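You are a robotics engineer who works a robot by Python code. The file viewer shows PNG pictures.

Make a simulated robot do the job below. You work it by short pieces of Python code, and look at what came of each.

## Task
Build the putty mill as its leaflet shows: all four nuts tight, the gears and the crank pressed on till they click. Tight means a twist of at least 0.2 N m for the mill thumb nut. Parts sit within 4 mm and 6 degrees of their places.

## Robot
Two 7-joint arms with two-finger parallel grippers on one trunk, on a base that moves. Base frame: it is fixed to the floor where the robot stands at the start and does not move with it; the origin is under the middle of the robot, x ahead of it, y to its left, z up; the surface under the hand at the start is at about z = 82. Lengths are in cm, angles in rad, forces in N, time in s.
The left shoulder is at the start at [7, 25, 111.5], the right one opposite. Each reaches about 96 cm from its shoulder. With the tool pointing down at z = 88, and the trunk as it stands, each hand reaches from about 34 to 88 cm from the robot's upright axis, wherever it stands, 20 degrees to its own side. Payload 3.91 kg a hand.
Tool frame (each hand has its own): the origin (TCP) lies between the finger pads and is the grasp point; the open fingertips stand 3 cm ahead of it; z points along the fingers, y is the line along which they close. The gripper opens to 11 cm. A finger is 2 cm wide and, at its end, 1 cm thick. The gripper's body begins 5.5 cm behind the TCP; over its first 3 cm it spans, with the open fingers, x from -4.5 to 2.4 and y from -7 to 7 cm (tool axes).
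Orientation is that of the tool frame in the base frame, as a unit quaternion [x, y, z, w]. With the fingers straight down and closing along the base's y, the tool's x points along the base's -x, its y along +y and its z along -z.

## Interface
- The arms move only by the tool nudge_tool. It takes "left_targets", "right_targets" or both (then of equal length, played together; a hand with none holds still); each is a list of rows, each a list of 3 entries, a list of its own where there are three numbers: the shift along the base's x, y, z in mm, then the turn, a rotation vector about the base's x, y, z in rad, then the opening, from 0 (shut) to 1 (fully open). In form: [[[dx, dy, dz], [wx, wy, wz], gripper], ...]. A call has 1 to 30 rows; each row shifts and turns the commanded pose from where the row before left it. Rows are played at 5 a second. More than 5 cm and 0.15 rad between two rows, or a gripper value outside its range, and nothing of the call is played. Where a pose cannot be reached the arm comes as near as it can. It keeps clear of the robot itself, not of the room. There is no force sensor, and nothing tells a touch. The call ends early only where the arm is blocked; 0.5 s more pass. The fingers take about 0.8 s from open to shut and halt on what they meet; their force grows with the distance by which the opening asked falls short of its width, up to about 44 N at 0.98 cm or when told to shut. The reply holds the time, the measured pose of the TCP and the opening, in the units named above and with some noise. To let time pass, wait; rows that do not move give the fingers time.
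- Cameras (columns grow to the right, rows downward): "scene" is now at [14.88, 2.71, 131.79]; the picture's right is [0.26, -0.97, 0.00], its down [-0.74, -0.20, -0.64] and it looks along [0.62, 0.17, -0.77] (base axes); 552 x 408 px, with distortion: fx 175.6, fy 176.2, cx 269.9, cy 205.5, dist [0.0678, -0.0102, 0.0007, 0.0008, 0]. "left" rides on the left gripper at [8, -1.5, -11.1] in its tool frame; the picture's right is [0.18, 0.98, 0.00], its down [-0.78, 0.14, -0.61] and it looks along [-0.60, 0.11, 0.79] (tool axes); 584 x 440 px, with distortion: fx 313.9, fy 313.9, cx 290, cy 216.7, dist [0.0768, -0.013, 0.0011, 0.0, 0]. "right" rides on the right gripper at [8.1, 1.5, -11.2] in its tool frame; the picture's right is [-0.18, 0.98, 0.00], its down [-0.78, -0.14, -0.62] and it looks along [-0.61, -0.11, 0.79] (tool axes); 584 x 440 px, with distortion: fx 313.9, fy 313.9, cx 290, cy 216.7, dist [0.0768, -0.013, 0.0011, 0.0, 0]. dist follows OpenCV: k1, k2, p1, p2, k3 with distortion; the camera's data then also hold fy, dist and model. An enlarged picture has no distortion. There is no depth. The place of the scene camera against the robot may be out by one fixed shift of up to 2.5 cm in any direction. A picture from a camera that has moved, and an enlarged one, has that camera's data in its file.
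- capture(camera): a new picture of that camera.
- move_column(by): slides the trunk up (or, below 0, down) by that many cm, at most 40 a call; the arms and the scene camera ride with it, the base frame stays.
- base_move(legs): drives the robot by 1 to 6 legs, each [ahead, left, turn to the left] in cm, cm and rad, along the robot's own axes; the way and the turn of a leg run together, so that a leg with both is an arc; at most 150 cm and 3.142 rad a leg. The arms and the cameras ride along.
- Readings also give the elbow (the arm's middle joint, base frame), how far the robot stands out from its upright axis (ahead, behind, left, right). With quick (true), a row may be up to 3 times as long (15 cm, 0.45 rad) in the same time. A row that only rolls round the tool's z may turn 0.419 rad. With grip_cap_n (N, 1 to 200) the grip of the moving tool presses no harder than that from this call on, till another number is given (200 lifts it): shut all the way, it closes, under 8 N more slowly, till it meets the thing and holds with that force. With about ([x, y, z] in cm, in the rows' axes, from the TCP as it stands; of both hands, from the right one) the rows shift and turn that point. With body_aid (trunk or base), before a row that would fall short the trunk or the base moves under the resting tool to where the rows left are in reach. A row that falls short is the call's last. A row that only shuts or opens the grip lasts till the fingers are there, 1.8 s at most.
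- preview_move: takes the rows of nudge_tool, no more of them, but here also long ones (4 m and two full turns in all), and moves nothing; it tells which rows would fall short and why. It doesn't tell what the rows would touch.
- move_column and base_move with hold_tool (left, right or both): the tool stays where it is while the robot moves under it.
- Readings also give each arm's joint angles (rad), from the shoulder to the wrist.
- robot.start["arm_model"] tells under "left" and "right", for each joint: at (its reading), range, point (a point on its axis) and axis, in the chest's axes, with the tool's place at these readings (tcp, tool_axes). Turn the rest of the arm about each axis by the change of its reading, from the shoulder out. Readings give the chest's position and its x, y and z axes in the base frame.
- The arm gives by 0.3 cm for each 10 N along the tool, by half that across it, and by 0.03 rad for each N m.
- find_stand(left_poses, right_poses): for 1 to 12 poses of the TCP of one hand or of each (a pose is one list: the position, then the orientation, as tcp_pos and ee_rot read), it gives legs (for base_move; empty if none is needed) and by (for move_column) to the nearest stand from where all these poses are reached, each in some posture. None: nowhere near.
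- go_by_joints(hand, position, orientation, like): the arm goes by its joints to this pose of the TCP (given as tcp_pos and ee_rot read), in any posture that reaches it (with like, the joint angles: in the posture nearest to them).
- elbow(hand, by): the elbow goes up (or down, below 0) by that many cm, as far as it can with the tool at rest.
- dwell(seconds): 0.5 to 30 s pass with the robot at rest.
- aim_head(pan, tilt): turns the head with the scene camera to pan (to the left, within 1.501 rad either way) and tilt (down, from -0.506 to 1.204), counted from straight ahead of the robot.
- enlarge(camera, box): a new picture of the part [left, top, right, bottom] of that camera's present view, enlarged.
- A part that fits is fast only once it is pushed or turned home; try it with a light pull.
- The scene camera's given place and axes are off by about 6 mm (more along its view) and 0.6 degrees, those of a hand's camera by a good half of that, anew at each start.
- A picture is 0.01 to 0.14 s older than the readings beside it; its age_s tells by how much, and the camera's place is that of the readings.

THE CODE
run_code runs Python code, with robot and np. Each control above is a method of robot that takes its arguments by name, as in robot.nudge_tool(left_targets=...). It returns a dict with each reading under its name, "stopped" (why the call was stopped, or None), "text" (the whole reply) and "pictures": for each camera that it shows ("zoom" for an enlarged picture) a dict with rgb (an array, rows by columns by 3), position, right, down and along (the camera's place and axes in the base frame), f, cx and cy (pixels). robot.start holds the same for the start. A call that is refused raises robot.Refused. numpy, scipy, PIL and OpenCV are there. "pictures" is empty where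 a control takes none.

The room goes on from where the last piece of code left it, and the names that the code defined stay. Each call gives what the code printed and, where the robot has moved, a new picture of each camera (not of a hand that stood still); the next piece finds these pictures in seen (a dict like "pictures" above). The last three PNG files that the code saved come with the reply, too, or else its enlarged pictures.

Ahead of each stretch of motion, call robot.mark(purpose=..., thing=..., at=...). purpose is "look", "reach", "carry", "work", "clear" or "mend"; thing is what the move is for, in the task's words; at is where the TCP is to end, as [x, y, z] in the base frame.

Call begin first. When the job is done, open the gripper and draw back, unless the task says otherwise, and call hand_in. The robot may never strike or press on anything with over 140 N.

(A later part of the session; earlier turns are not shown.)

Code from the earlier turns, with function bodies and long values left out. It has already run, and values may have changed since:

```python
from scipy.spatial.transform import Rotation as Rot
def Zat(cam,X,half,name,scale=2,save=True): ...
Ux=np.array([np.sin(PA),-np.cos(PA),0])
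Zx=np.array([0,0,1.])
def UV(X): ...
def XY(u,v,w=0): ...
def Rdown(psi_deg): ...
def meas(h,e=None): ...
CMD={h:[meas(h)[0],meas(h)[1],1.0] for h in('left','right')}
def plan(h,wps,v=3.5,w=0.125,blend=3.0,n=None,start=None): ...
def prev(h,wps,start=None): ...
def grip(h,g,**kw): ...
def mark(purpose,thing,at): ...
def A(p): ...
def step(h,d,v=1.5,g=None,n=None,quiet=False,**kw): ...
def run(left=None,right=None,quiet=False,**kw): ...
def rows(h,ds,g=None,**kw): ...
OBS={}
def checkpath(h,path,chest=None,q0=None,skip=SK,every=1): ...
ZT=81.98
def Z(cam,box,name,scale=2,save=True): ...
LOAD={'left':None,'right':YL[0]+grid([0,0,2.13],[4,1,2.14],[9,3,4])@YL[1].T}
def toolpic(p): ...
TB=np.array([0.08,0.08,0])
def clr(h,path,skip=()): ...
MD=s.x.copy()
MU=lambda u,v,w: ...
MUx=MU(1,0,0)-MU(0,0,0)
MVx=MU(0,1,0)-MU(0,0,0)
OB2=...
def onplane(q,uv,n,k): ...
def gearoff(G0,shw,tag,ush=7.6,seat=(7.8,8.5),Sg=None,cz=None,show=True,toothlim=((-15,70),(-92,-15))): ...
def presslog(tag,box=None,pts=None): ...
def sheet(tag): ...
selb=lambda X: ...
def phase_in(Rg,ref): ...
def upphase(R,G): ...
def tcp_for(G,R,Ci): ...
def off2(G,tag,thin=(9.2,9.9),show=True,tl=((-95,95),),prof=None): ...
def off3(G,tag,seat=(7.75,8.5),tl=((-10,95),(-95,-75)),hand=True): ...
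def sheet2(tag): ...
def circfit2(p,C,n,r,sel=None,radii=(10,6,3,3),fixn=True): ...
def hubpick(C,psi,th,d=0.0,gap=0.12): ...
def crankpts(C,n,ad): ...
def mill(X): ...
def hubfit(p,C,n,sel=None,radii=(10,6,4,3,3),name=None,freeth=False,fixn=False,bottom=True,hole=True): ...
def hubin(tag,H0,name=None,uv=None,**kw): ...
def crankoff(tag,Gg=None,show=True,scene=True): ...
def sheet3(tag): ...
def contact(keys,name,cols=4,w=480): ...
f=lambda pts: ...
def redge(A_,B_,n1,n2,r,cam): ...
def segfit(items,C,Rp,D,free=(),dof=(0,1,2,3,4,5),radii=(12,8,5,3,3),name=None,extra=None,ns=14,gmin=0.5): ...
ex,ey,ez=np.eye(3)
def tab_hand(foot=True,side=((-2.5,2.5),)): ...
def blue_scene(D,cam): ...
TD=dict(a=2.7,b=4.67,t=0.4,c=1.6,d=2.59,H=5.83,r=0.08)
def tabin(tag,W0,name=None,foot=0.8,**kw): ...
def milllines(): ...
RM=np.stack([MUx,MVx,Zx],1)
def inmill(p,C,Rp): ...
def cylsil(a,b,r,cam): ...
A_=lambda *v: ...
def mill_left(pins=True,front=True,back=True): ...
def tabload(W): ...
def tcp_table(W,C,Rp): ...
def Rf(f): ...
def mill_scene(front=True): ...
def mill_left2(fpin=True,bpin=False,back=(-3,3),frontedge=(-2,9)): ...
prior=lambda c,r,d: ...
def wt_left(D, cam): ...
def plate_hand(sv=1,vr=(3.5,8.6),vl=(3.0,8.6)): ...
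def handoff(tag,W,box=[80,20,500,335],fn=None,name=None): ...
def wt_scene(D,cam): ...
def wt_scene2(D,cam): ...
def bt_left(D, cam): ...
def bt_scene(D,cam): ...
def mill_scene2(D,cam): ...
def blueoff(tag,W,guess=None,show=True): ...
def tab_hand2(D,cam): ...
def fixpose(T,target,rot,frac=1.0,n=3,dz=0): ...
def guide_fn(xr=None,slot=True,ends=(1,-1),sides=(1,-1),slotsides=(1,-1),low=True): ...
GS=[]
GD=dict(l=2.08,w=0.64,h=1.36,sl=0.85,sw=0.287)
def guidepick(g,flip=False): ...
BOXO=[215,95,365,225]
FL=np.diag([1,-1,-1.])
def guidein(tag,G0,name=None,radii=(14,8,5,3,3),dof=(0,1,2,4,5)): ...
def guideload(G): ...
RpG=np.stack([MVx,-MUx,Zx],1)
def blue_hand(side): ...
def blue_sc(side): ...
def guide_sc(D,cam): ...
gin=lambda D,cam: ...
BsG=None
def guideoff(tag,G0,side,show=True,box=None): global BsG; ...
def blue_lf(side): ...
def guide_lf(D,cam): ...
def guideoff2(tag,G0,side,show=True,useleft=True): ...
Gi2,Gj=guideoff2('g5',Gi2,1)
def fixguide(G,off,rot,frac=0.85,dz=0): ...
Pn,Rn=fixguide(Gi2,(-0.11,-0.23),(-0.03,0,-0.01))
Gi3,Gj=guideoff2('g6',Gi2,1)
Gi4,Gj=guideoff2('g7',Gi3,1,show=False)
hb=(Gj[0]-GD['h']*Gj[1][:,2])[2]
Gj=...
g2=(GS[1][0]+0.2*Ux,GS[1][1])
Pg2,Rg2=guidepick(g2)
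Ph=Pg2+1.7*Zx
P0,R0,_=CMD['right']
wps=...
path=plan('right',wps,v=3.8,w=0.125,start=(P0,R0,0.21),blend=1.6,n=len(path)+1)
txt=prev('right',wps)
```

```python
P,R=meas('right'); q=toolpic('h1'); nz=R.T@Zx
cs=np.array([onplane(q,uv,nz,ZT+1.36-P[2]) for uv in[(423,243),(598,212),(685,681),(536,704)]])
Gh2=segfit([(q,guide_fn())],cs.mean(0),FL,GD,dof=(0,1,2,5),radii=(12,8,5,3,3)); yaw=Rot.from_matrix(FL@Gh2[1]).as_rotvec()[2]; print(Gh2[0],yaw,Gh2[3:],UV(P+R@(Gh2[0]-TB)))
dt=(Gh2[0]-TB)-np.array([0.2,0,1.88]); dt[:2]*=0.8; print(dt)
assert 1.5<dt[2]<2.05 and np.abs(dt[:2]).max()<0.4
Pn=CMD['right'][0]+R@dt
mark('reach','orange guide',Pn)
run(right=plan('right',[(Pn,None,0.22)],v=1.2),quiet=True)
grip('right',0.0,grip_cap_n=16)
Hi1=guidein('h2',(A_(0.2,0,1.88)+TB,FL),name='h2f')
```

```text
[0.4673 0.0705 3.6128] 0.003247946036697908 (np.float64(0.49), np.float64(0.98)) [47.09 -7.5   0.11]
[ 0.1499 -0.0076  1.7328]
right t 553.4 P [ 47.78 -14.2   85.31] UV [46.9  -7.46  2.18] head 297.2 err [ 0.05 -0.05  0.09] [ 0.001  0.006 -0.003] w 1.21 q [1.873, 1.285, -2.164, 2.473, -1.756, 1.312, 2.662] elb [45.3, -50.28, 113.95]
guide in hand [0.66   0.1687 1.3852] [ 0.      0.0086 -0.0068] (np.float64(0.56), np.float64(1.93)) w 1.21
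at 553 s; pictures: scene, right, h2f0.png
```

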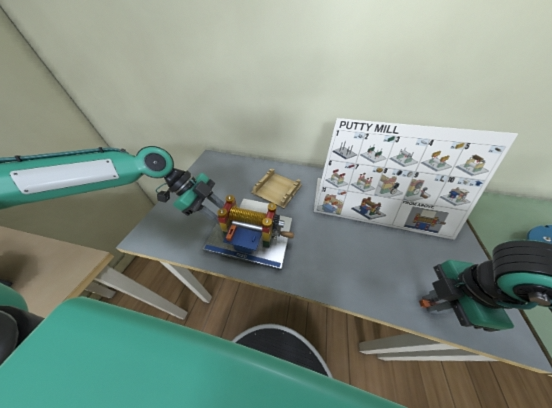

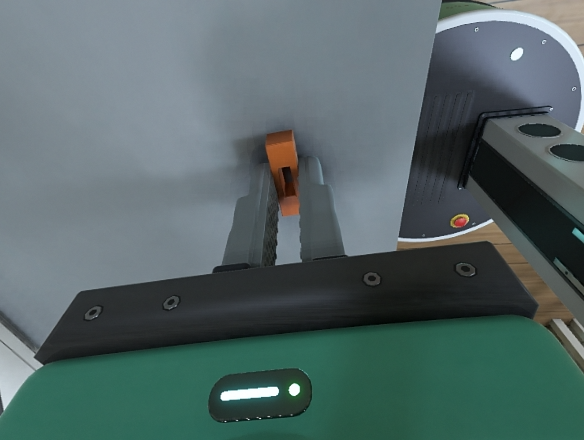

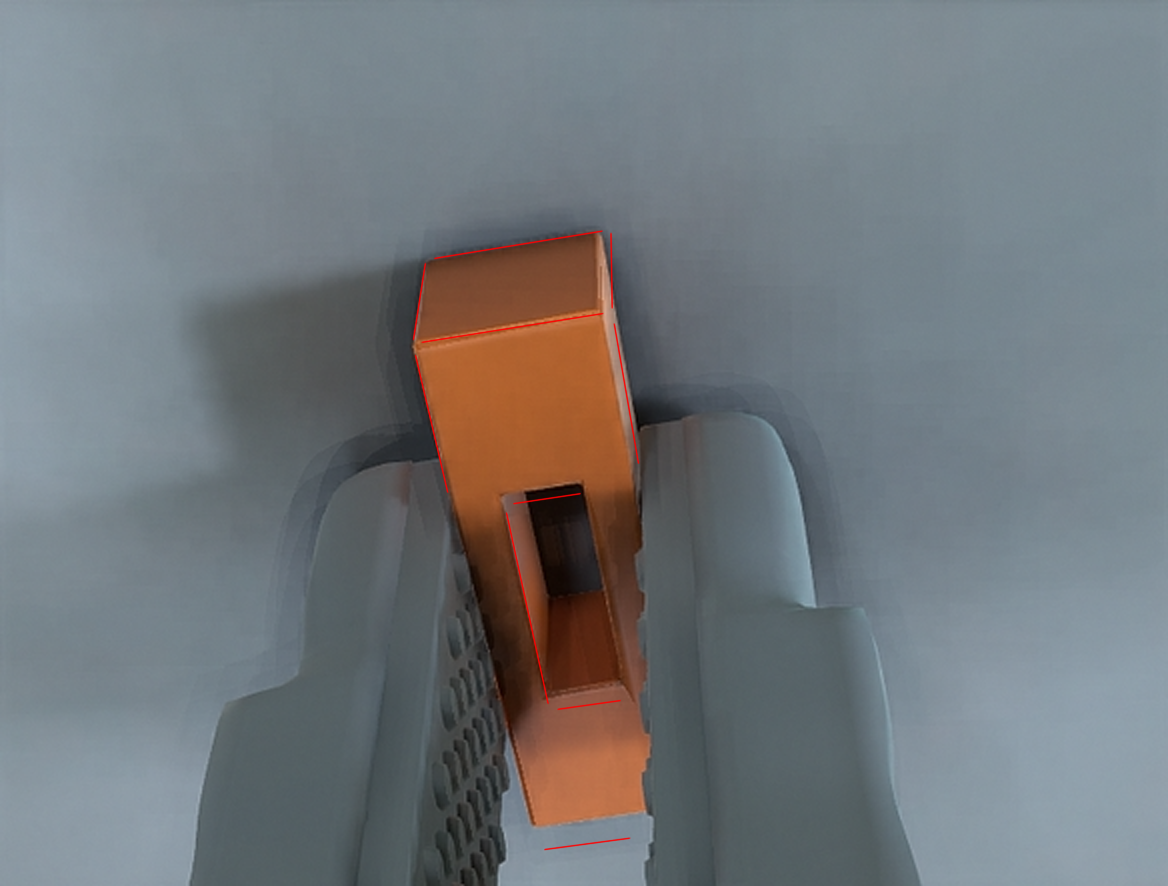

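```python
Hi1=guidein('h3',(A_(0.42,0.07,1.98),FL),radii=(6,4,3))
mark('carry','orange guide',MU(3.2,-5.8,10.7))
step('right',[0,0,1.6],v=1.3,quiet=True)
Hi2=guidein('h4',Hi1,radii=(8,5,3),name='h4f')
LOAD['right']=guideload(Hi2)
Pt,Rt=tcp_table(Hi2,MU(3.28,-5.55,8.8),RpG)
Pc,Rc,_=CMD['right']
wps=[(Pc+4.5*Zx-3*Ux,Rf(0.08),None),(Pt-2.2*MVx+8*MUx+0.4*Zx,Rt,None),(Pt-2.2*MVx+1.6*MUx+0.4*Zx,Rt,None),(Pt,Rt,None)]
path=plan('right',wps,v=3.0,w=0.11,blend=1.6); path=plan('right',wps,v=3.0,w=0.11,blend=1.6,n=len(path)+1); print(len(path),clr('right',path)); checkpath('right',path); txt=prev('right',wps); print(txt)
print([ (mill(p+r@(Hi2[0]-TB)).round(1).tolist()) for p,r,g in path[-6:]])
```

```text
guide in hand [0.3909 0.0725 2.0378] [ 0.      0.0065 -0.0014] (np.float64(0.49), np.float64(0.99)) w 1.21
guide in hand [0.3814 0.07   2.0578] [ 0.      0.0098 -0.0024] (np.float64(0.49), np.float64(1.0)) w 1.21
21 [(-0.58, 'load', 'mill'), (0.34, 'load', 'tenM'), (1.24, 'load', 'blueM'), (2.19, 'load', 'table'), (3.15, 'load', 'ushaft')]
worst [((-0.58, 'load', 'mill'), 20, np.float64(0.0), [1.59, -0.06, -1.54, 1.85, -1.55, 1.6, 1.9]), ((0.27, 'load', 'mill'), 19, np.float64(0.0), [1.59, -0.05, -1.54, 1.88, -1.55, 1.6, 1.92]), ((1.24, 'finger', 'tenM'), 18, np.float64(0.0), [1.59, -0.02, -1.53, 1.95, -1.54, 1.6, 1.96])] max ik err 0.0 end q [1.59, -0.06, -1.54, 1.85, -1.55, 1.6, 1.9]
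every row is in reach
[[13.2, -7.7, 9.0], [10.6, -7.7, 9.2], [8.0, -7.8, 9.2], [5.4, -7.5, 9.2], [3.9, -6.4, 9.0], [3.3, -5.6, 8.8]]
at 555 s; pictures: scene, right, h4f0.png
```

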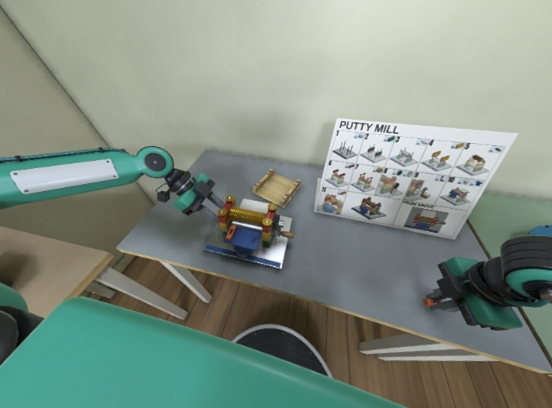

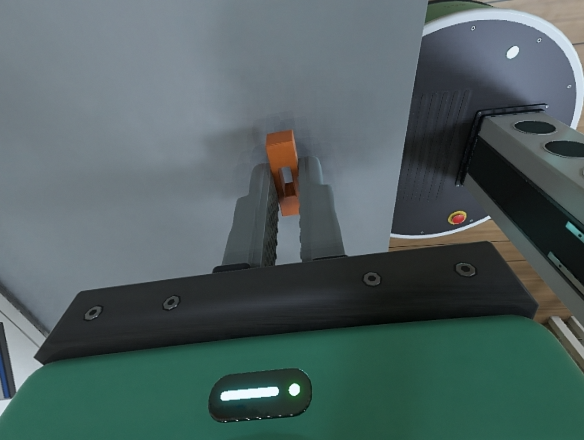

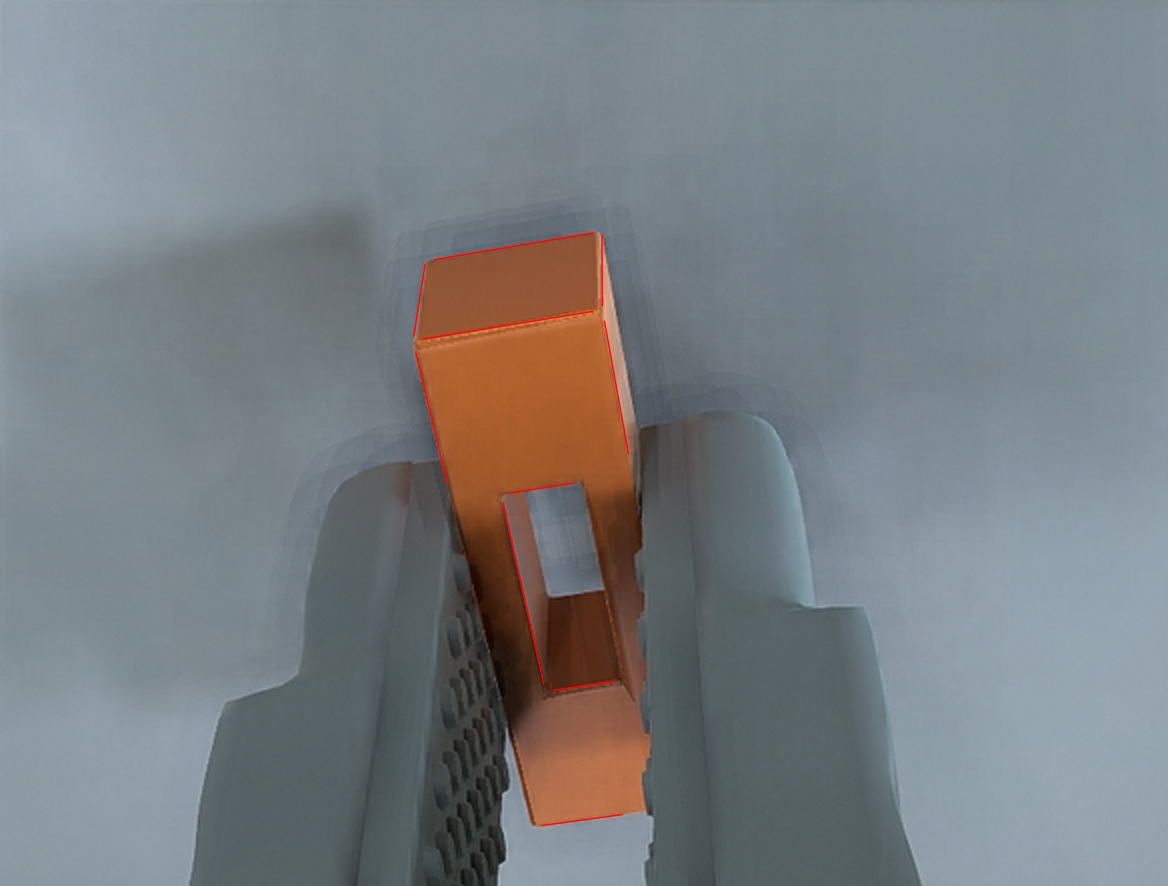

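```python
mark('carry','orange guide',Pt)
run(right=path)
Z('right',[120,80,380,275],'h5'); Z('left',[120,110,290,238],'h5l'); Zat('scene',MU(0.5,-5.5,6.5),7,'h5s')
```

```text
right t 559.9 P [32.69 28.21 94.12] UV [ 1.91 -5.88 10.99] head 21.8 err [0.11 0.01 0.14] [-0.006  0.002 -0.006] w 1.21 q [1.812, -0.061, -1.709, 1.868, -1.389, 1.361, 1.894] elb [54.03, -0.98, 120.83]
at 560 s; pictures: scene, right, h5.png, h5l.png, h5s.png
```

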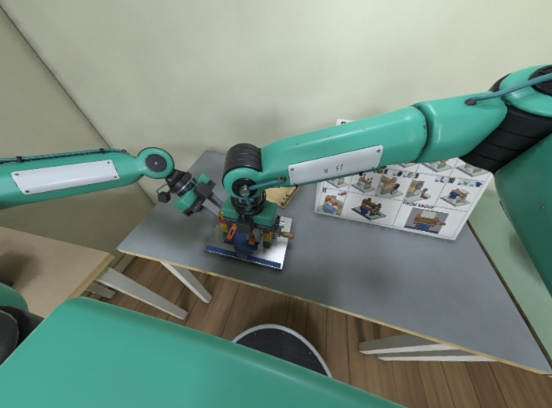

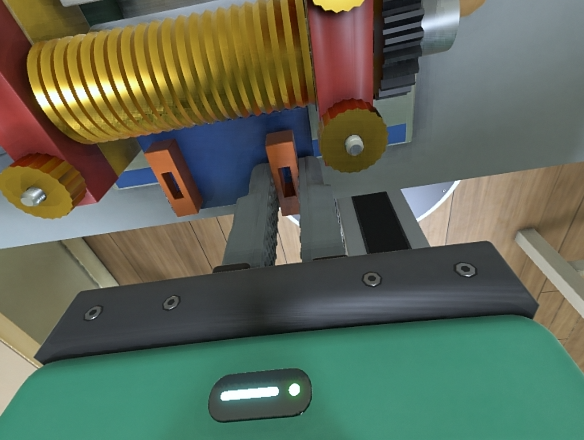

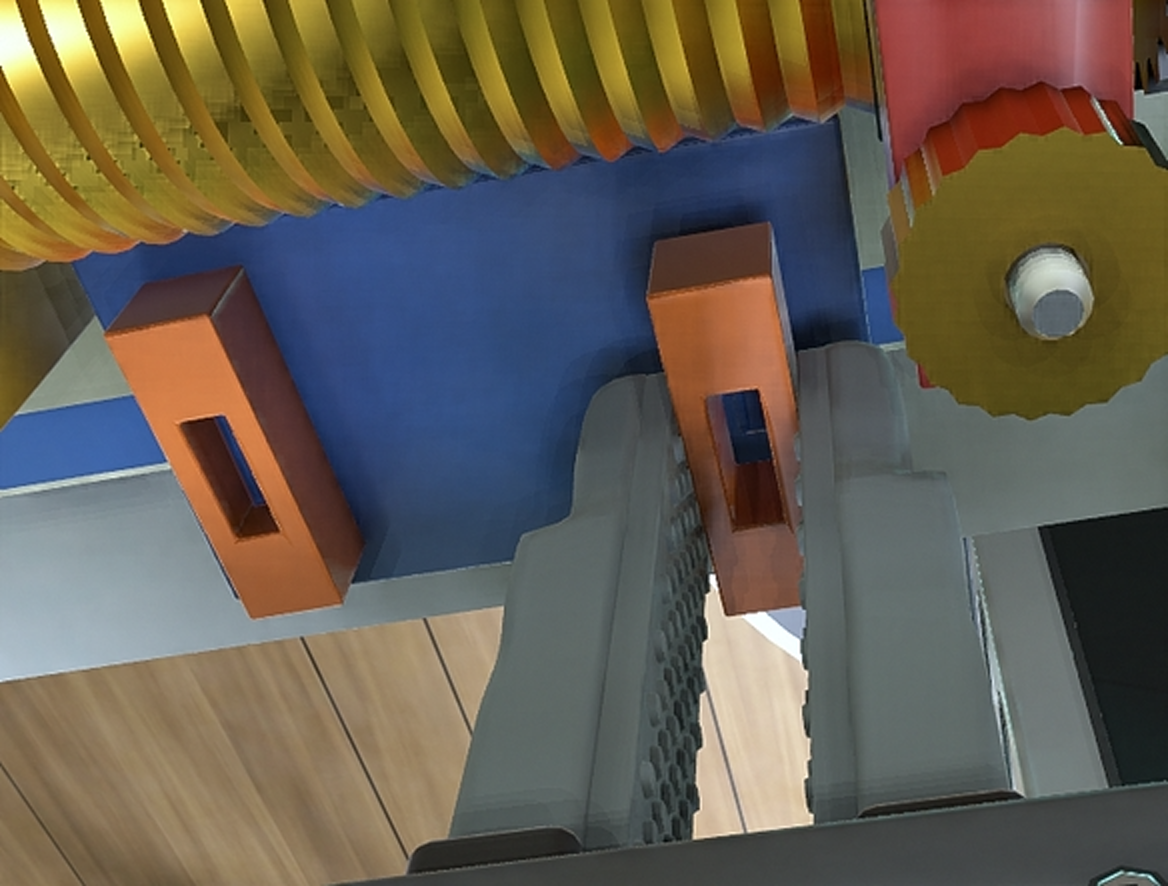

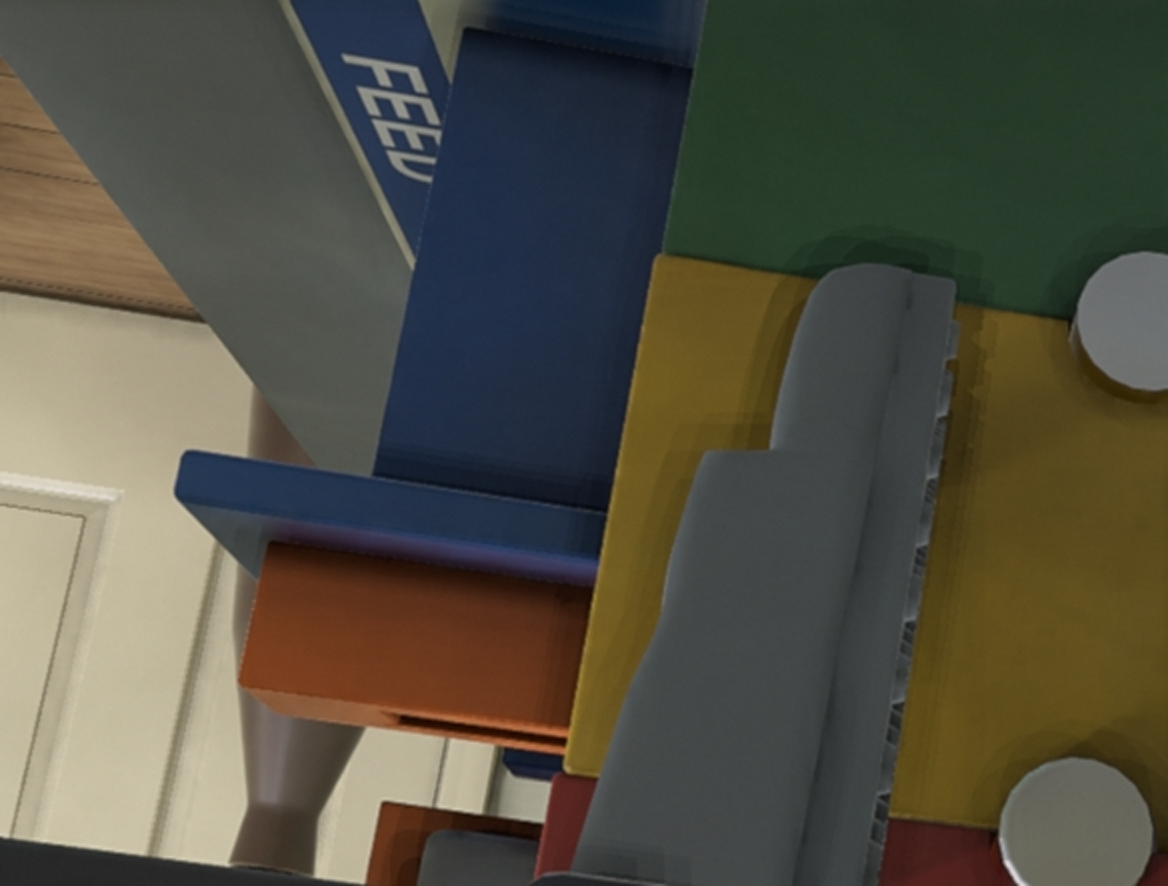

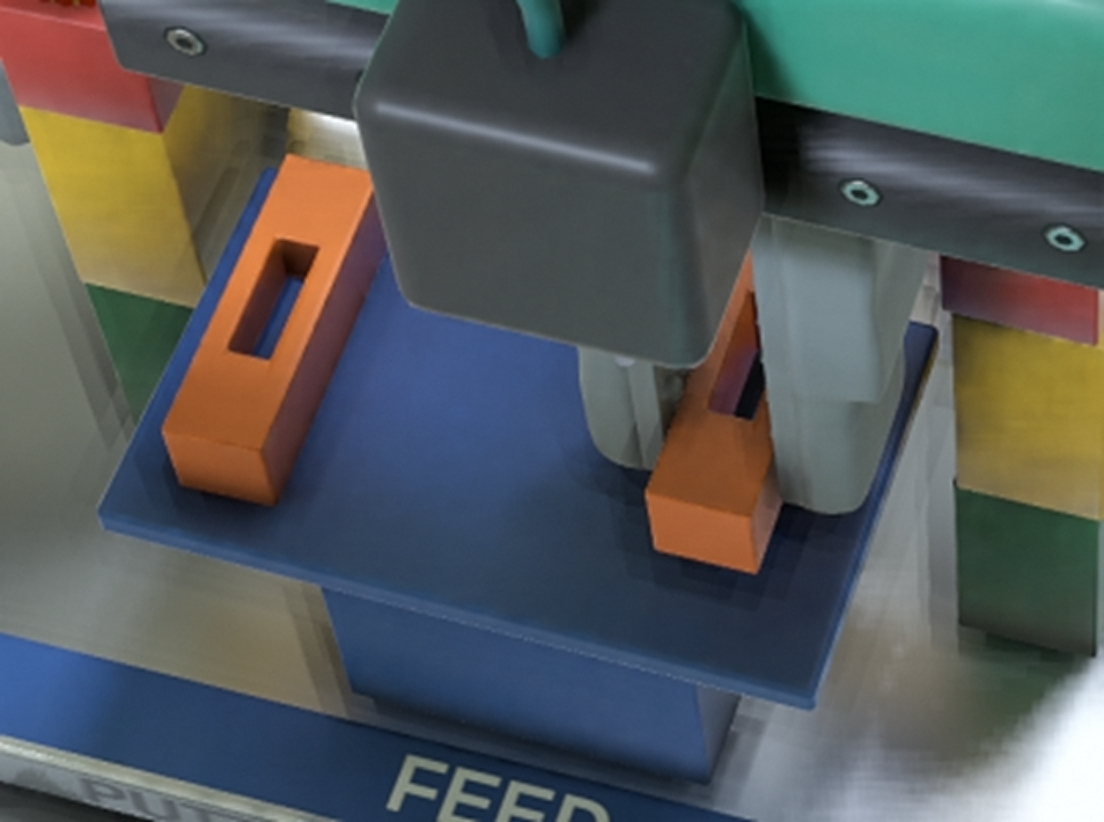

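```python
def blue_hand(side):
    def fn(D,cam):
        a,b,t,c,d,H,r=[D[k] for k in'abtcdHr']
        return [redge((-a,0.2,0),(-a,2.3,0),-ex,ez,r,cam),redge((0.3,-b,0),(2.3,-b,0),-ey,ez,r,cam),redge((1.5,b,0),(2.1,b,0),ey,ez,r,cam)]
    return fn
def guideoff3(tag,G0,show=True):
    side=-1
    G=guidein(tag+'g',G0,radii=(6,4,3),dof=(0,1,2,4)); P,R=meas('right')
    Z('right',[120,80,380,275],tag+'h',save=False); q=toolpic(tag+'h')
    B=segfit([(q,blue_hand(side))],R.T@(MU(0.05,-5.55,6.1)-P)+TB,R.T@RpG,TD,dof=(0,1,2,5),radii=(16,10,6,4,3),name=tag+'h' if show else None)
    Ch=B[1].T@(G[0]-B[0]); Rh=B[1].T@G[1]
    def rep(nm,C,Rp,s):
        b=C-GD['h']*Rp[:,2]; print(nm,'bottom off U %.3f V %.3f height %.3f'%(-b[1]+3.2*side,b[0],b[2]),'rot(U,V,w)',(lambda v:A_(-v[1],v[0],v[2]))(Rot.from_matrix(Rp).as_rotvec()).round(3),s)
    rep('hand',Ch,Rh,B[3:])
    p=A(Zat('scene',MU(0.5,-5.5,6.5),7,tag+'s',save=False)); Bs=segfit([(p,blue_sc(side))],BsG[0],RpG,TD,dof=(0,1,5),radii=(12,8,5,3))
    items=[(inmill(p,Bs[0],Bs[1]),guide_sc),(inmill(toolpic(tag+'g'),B[0],B[1]),gin)]
    Gj=segfit(items,Ch,Rh,GD,dof=(0,1,2),radii=(16,10,6,4)); Gj=segfit(items,Gj[0],Gj[1],GD,dof=(0,1,2,5),radii=(6,4,3),name=tag+'j' if show else None); rep('joint',Gj[0],Gj[1],(Bs[3:],Gj[3:]))
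    return G,Gj
Hi3,Gj=guideoff3('h6',Hi2)
```

```text
guide in hand [0.3959 0.0739 2.0265] [-0.      0.004  -0.0024] (np.float64(0.4), np.float64(0.52)) w 1.21
hand bottom off U -0.024 V 0.038 height 1.442 rot(U,V,w) [ 0.001 -0.005  0.005] (np.float64(0.04), np.float64(0.53))
joint bottom off U 0.005 V 0.058 height 1.481 rot(U,V,w) [ 0.001 -0.005  0.019] ((np.float64(0.45), np.float64(0.55)), (np.float64(0.56), np.float64(1.23)))
at 560 s; pictures: h6h0.png, h6j0.png, h6j1.png
```

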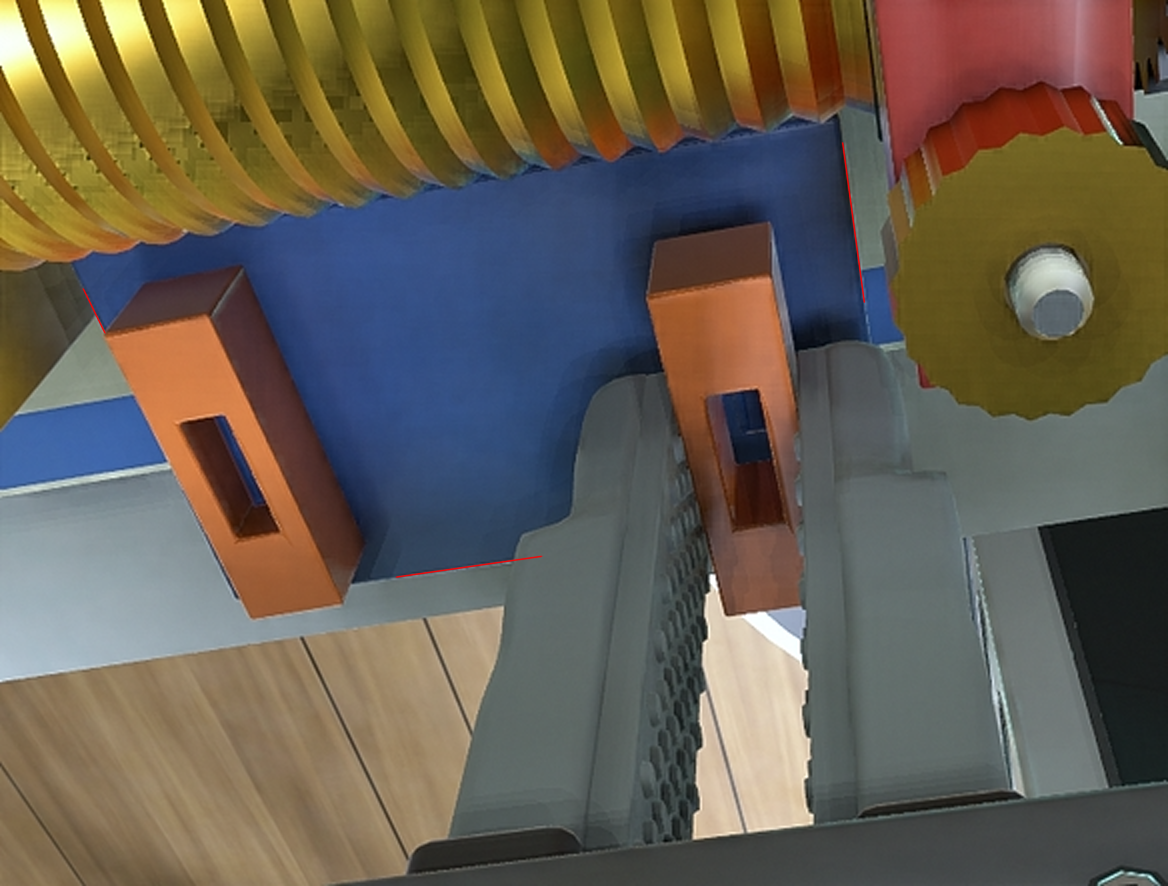

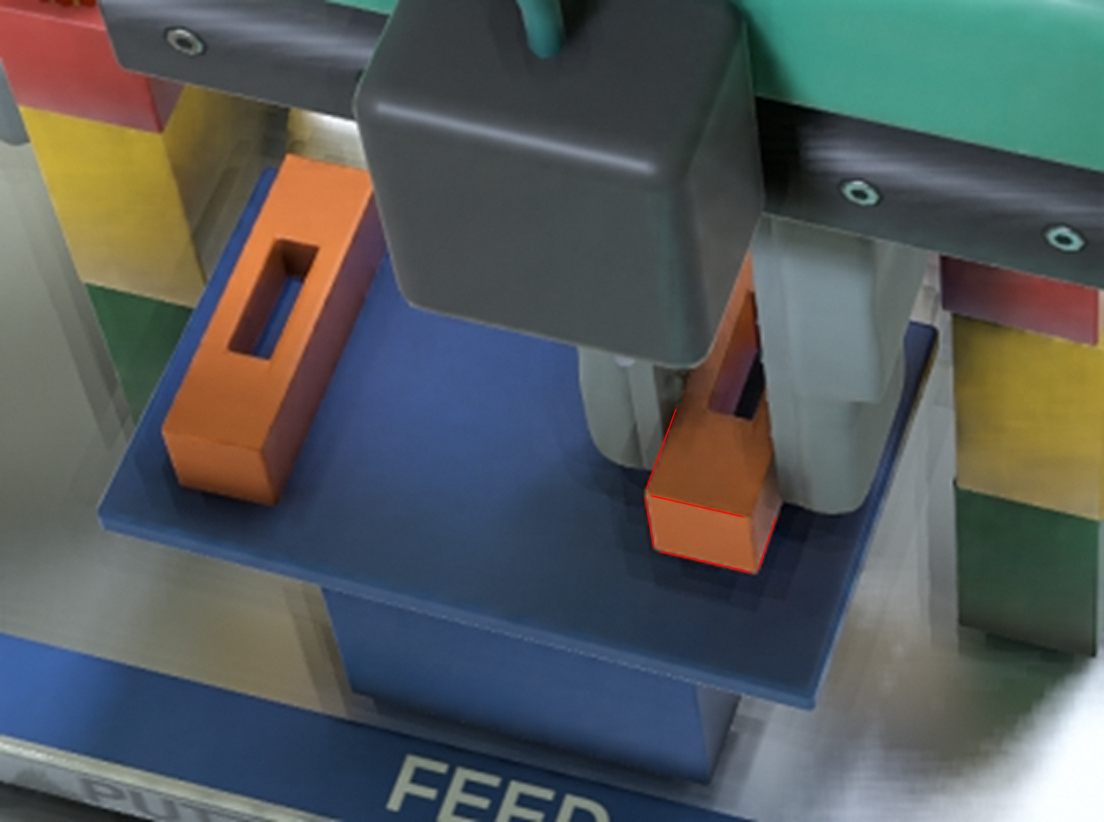

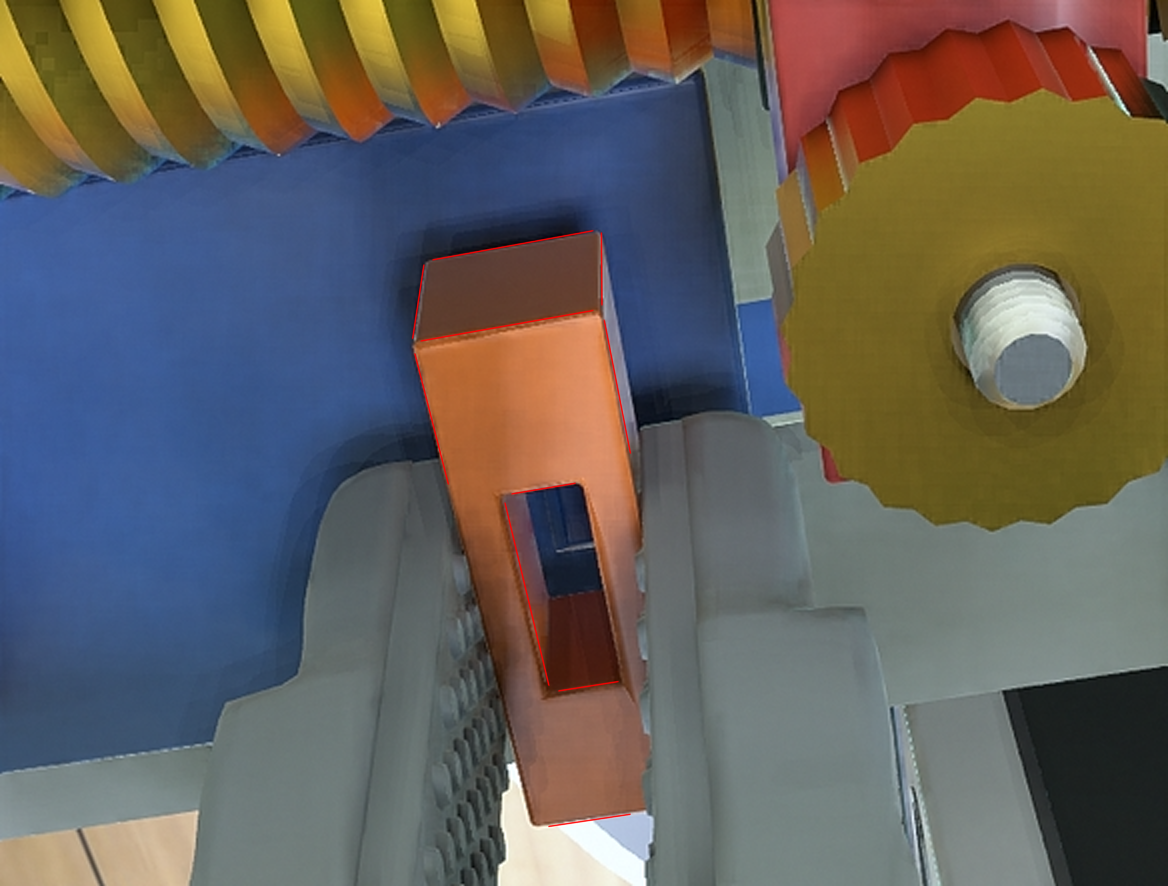

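```python
rows('right',[-0.15*Zx,-0.3*Zx,-0.28*Zx,-0.2*Zx])
Hi4,Gj=guideoff3('h7',Hi3,show=False)
hb=(Gj[0]-GD['h']*Gj[1][:,2])[2]
if hb<0.62:
    rows('right',[-0.2*Zx,-(hb-0.2)*Zx,-0.2*Zx])
    Hi5,Gj=guideoff3('h8',Hi4)
```

```text
right t 560.9 P [32.54 28.22 93.17] UV [ 1.85 -6.01 10.04] head 21.8 err [-0.04  0.02  0.12] [-0.008  0.002 -0.006] w 1.21 q [1.799, -0.066, -1.724, 1.869, -1.405, 1.351, 1.897] elb [53.86, -0.81, 120.57]
guide in hand [0.3924 0.0725 2.0332] [-0.      0.0039 -0.0024] (np.float64(0.47), np.float64(0.54)) w 1.21
hand bottom off U -0.035 V 0.020 height 0.511 rot(U,V,w) [ 0.001 -0.007  0.011] (np.float64(0.08), np.float64(0.61))
joint bottom off U -0.022 V 0.021 height 0.511 rot(U,V,w) [ 0.001 -0.007  0.018] ((np.float64(0.46), np.float64(0.54)), (np.float64(0.44), np.float64(1.09)))
right t 561.7 P [32.56 28.27 92.68] UV [ 1.81 -5.97  9.55] head 21.7 err [-0.02  0.07  0.34] [-0.005  0.005 -0.008] w 1.21 q [1.792, -0.068, -1.733, 1.868, -1.415, 1.344, 1.901] elb [54.39, -0.82, 120.15]
guide in hand [0.3878 0.0701 2.0414] [-0.      0.0052 -0.0024] (np.float64(0.44), np.float64(0.98)) w 1.21
hand bottom off U -0.028 V -0.043 height -0.002 rot(U,V,w) [-0.002 -0.003 -0.005] (np.float64(0.12), np.float64(0.57))
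joint bottom off U 0.007 V -0.004 height 0.078 rot(U,V,w) [-0.002 -0.003  0.009] ((np.float64(0.5), np.float64(1.0)), (np.float64(0.46), np.float64(1.45)))
at 562 s; pictures: scene, right, h8h0.png, h8j0.png, h8j1.png
```

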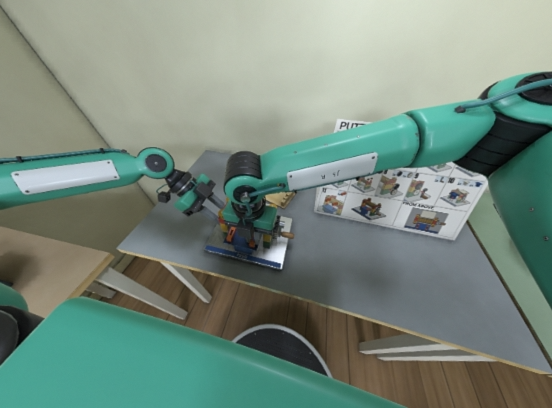

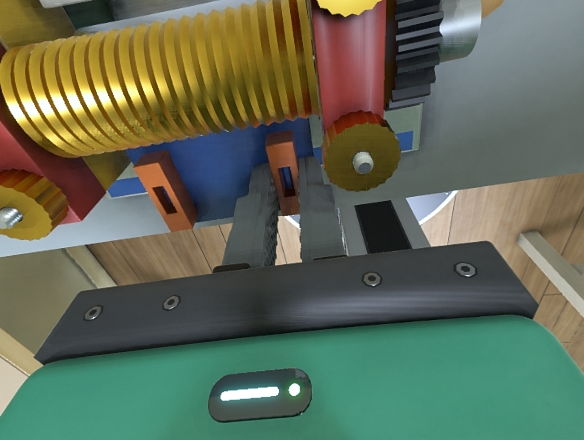

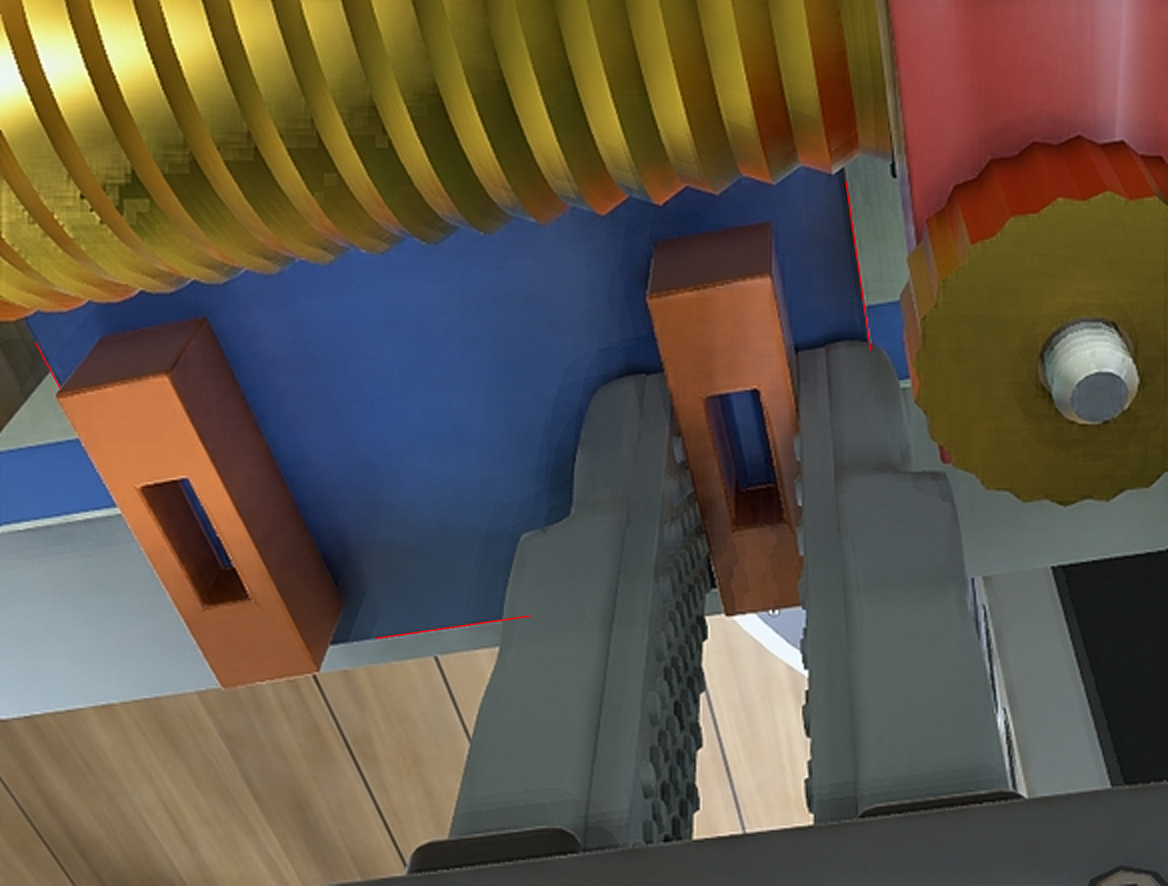

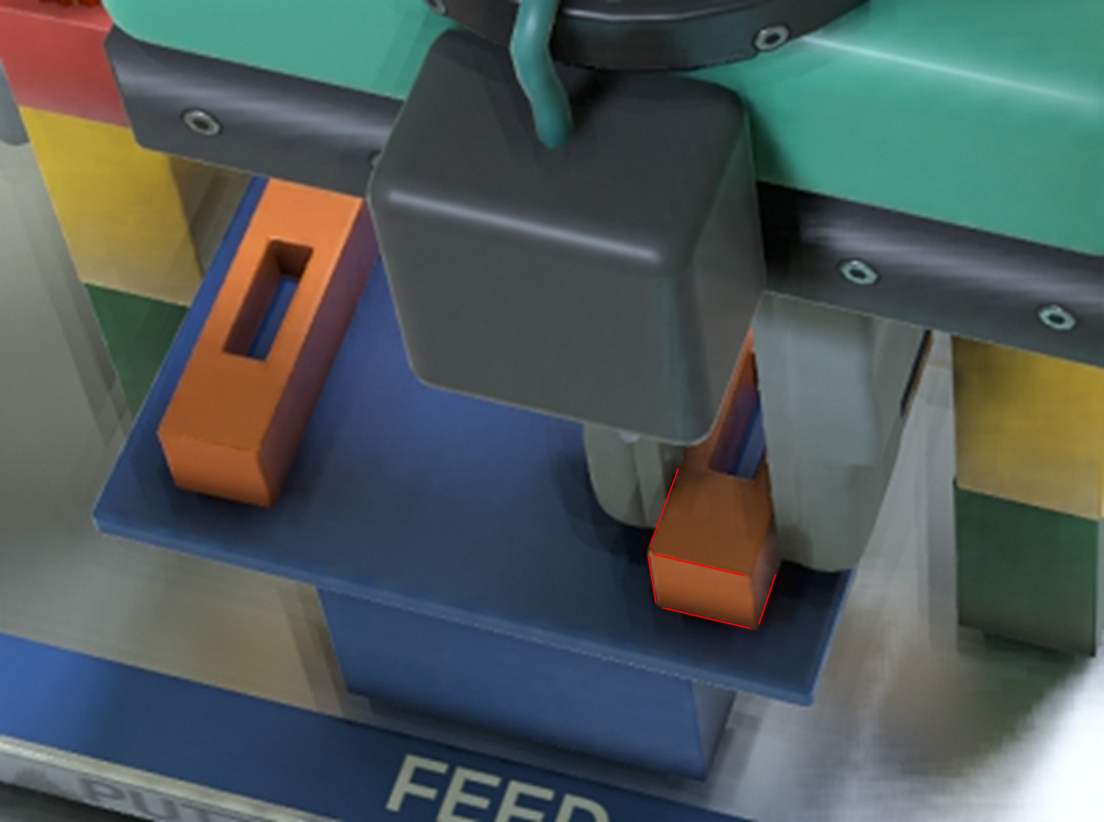

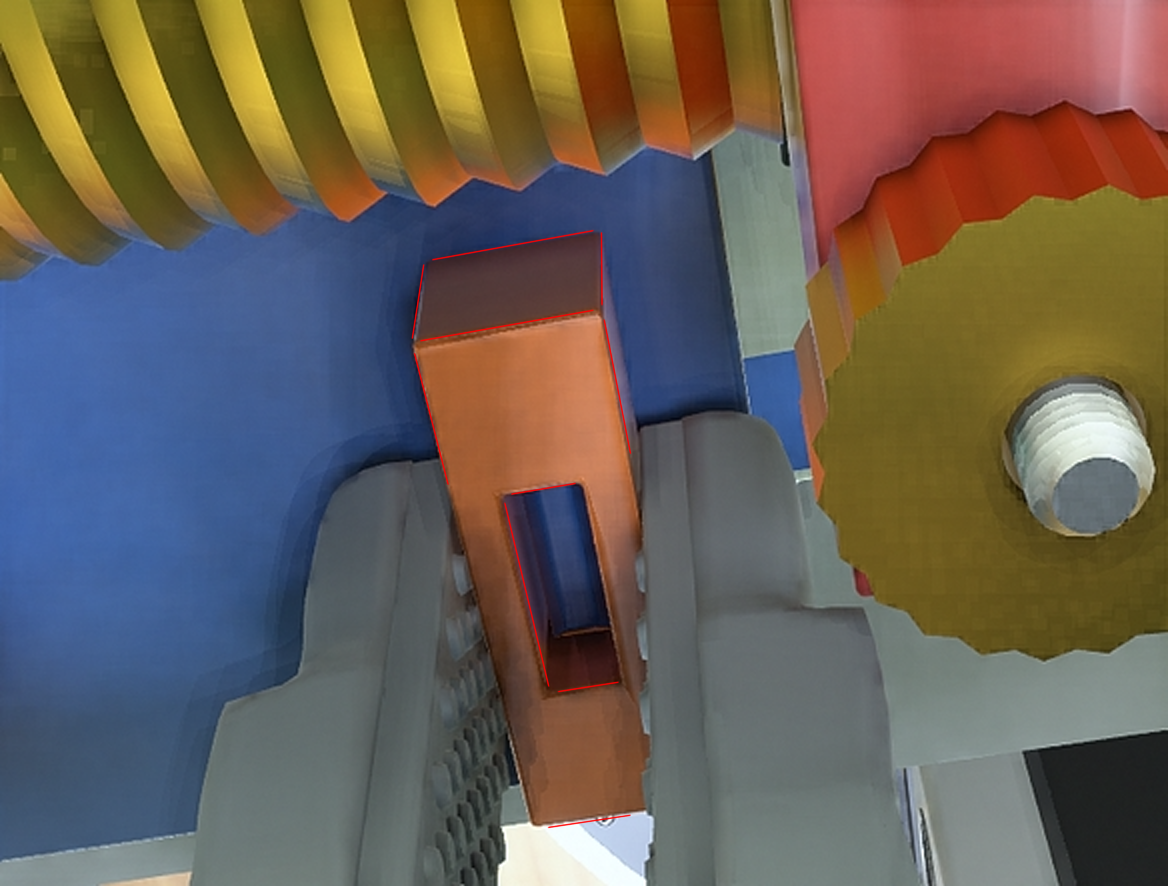

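```python
LOAD['right']=None; OB2['g2M']=([MD[0]+3.2,MD[1]-5.5,6.8],0,[0.65,2.1,0.7])
P0,R0,_=CMD['right']; Pl,Rl,gl=CMD['left']
wr=[(P0+3.0*Zx-0.6*MVx,R0,0.21),(P0+6.5*Zx-2.0*MVx+2*MUx,R0,0.25),(MU(24,-7,22),R0,1.0)]
wl=[(Pl-3*Rl[:,2]-0.5*MUx,Rl,gl),(Pl-12*Rl[:,2]-1.0*MUx+1.0*Zx,Rl,1.0)]
pr_=plan('right',wr,v=3.0,start=(P0,R0,0.21),blend=1.6); pl_=plan('left',wl,v=2.0,n=len(pr_))
print(len(pr_),clr('right',pr_),clr('left',pl_)); checkpath('right',pr_); checkpath('left',pl_)
t1_,t2_=prev('right',wr),prev('left',wl); print(t1_,t2_)
if all('every row is in reach' in t for t in(t1_,t2_)):
    mark('clear','orange guide',wr[-1][0])
    grip('right',0.21,quiet=True)
    run(right=pr_,left=pl_)
    Zat('scene',MU(1,0,5),15,'fin1'); Z('left',[170,70,410,250],'fin2')
```

```text
12 [(0.14, 'finger', 'tenM'), (0.36, 'finger', 'g2M'), (1.0, 'finger', 'mill'), (1.03, 'finger', 'blueM'), (3.03, 'finger', 'gearsM')] [(-0.39, 'finger', 'mill'), (0.47, 'cam', 'ushaft'), (1.41, 'finger', 'lshaft'), (2.61, 'finger', 'blueM'), (2.66, 'finger', 'whiteM')]
worst [((0.14, 'finger', 'tenM'), 0, np.float64(0.0), [1.58, -0.05, -1.56, 1.86, -1.57, 1.58, 1.9]), ((1.47, 'finger', 'mill'), 1, np.float64(0.0), [1.6, -0.05, -1.52, 1.88, -1.54, 1.61, 1.92]), ((2.26, 'finger', 'mill'), 2, np.float64(0.0), [1.63, -0.03, -1.48, 1.91, -1.5, 1.64, 1.94])] max ik err 0.0 end q [1.73, 0.49, -1.32, 2.26, -1.26, 1.73, 1.81]
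worst [((-0.39, 'finger', 'mill'), 0, np.float64(0.0), [1.13, 1.41, -1.27, 2.19, 2.0, -1.04, -0.97]), ((0.36, 'finger', 'mill'), 1, np.float64(0.0), [1.13, 1.43, -1.26, 2.18, 2.02, -1.06, -0.99]), ((1.12, 'finger', 'ushaft'), 2, np.float64(0.0), [1.16, 1.45, -1.26, 2.17, 2.05, -1.09, -1.01])] max ik err 0.0 end q [2.66, 1.55, -2.57, 2.08, 2.25, -1.3, -1.11]
every row is in reach every row is in reach
left t 565.2 P [ 30.05  50.6  101.05] UV [-19.88  -0.09  17.92] head 111.6 err [0.14 0.13 0.19] [-0.007 -0.006 -0.005] w 10.99 q [1.555, 1.569, -1.436, 2.082, 2.246, -1.326, -1.105] elb [-11.45, 64.77, 111.56]
right t 565.2 P [ 39.1    8.47 105.32] UV [22.62 -7.18 22.19] head 22.1 err [-0.19 -0.11  0.19] [-0.004 -0.001  0.   ] w 10.98 q [1.958, 0.511, -1.532, 2.274, -1.175, 1.529, 1.752] elb [57.26, -23.65, 125.19]
at 565 s; pictures: scene, right, left, fin1.png, fin2.png
```

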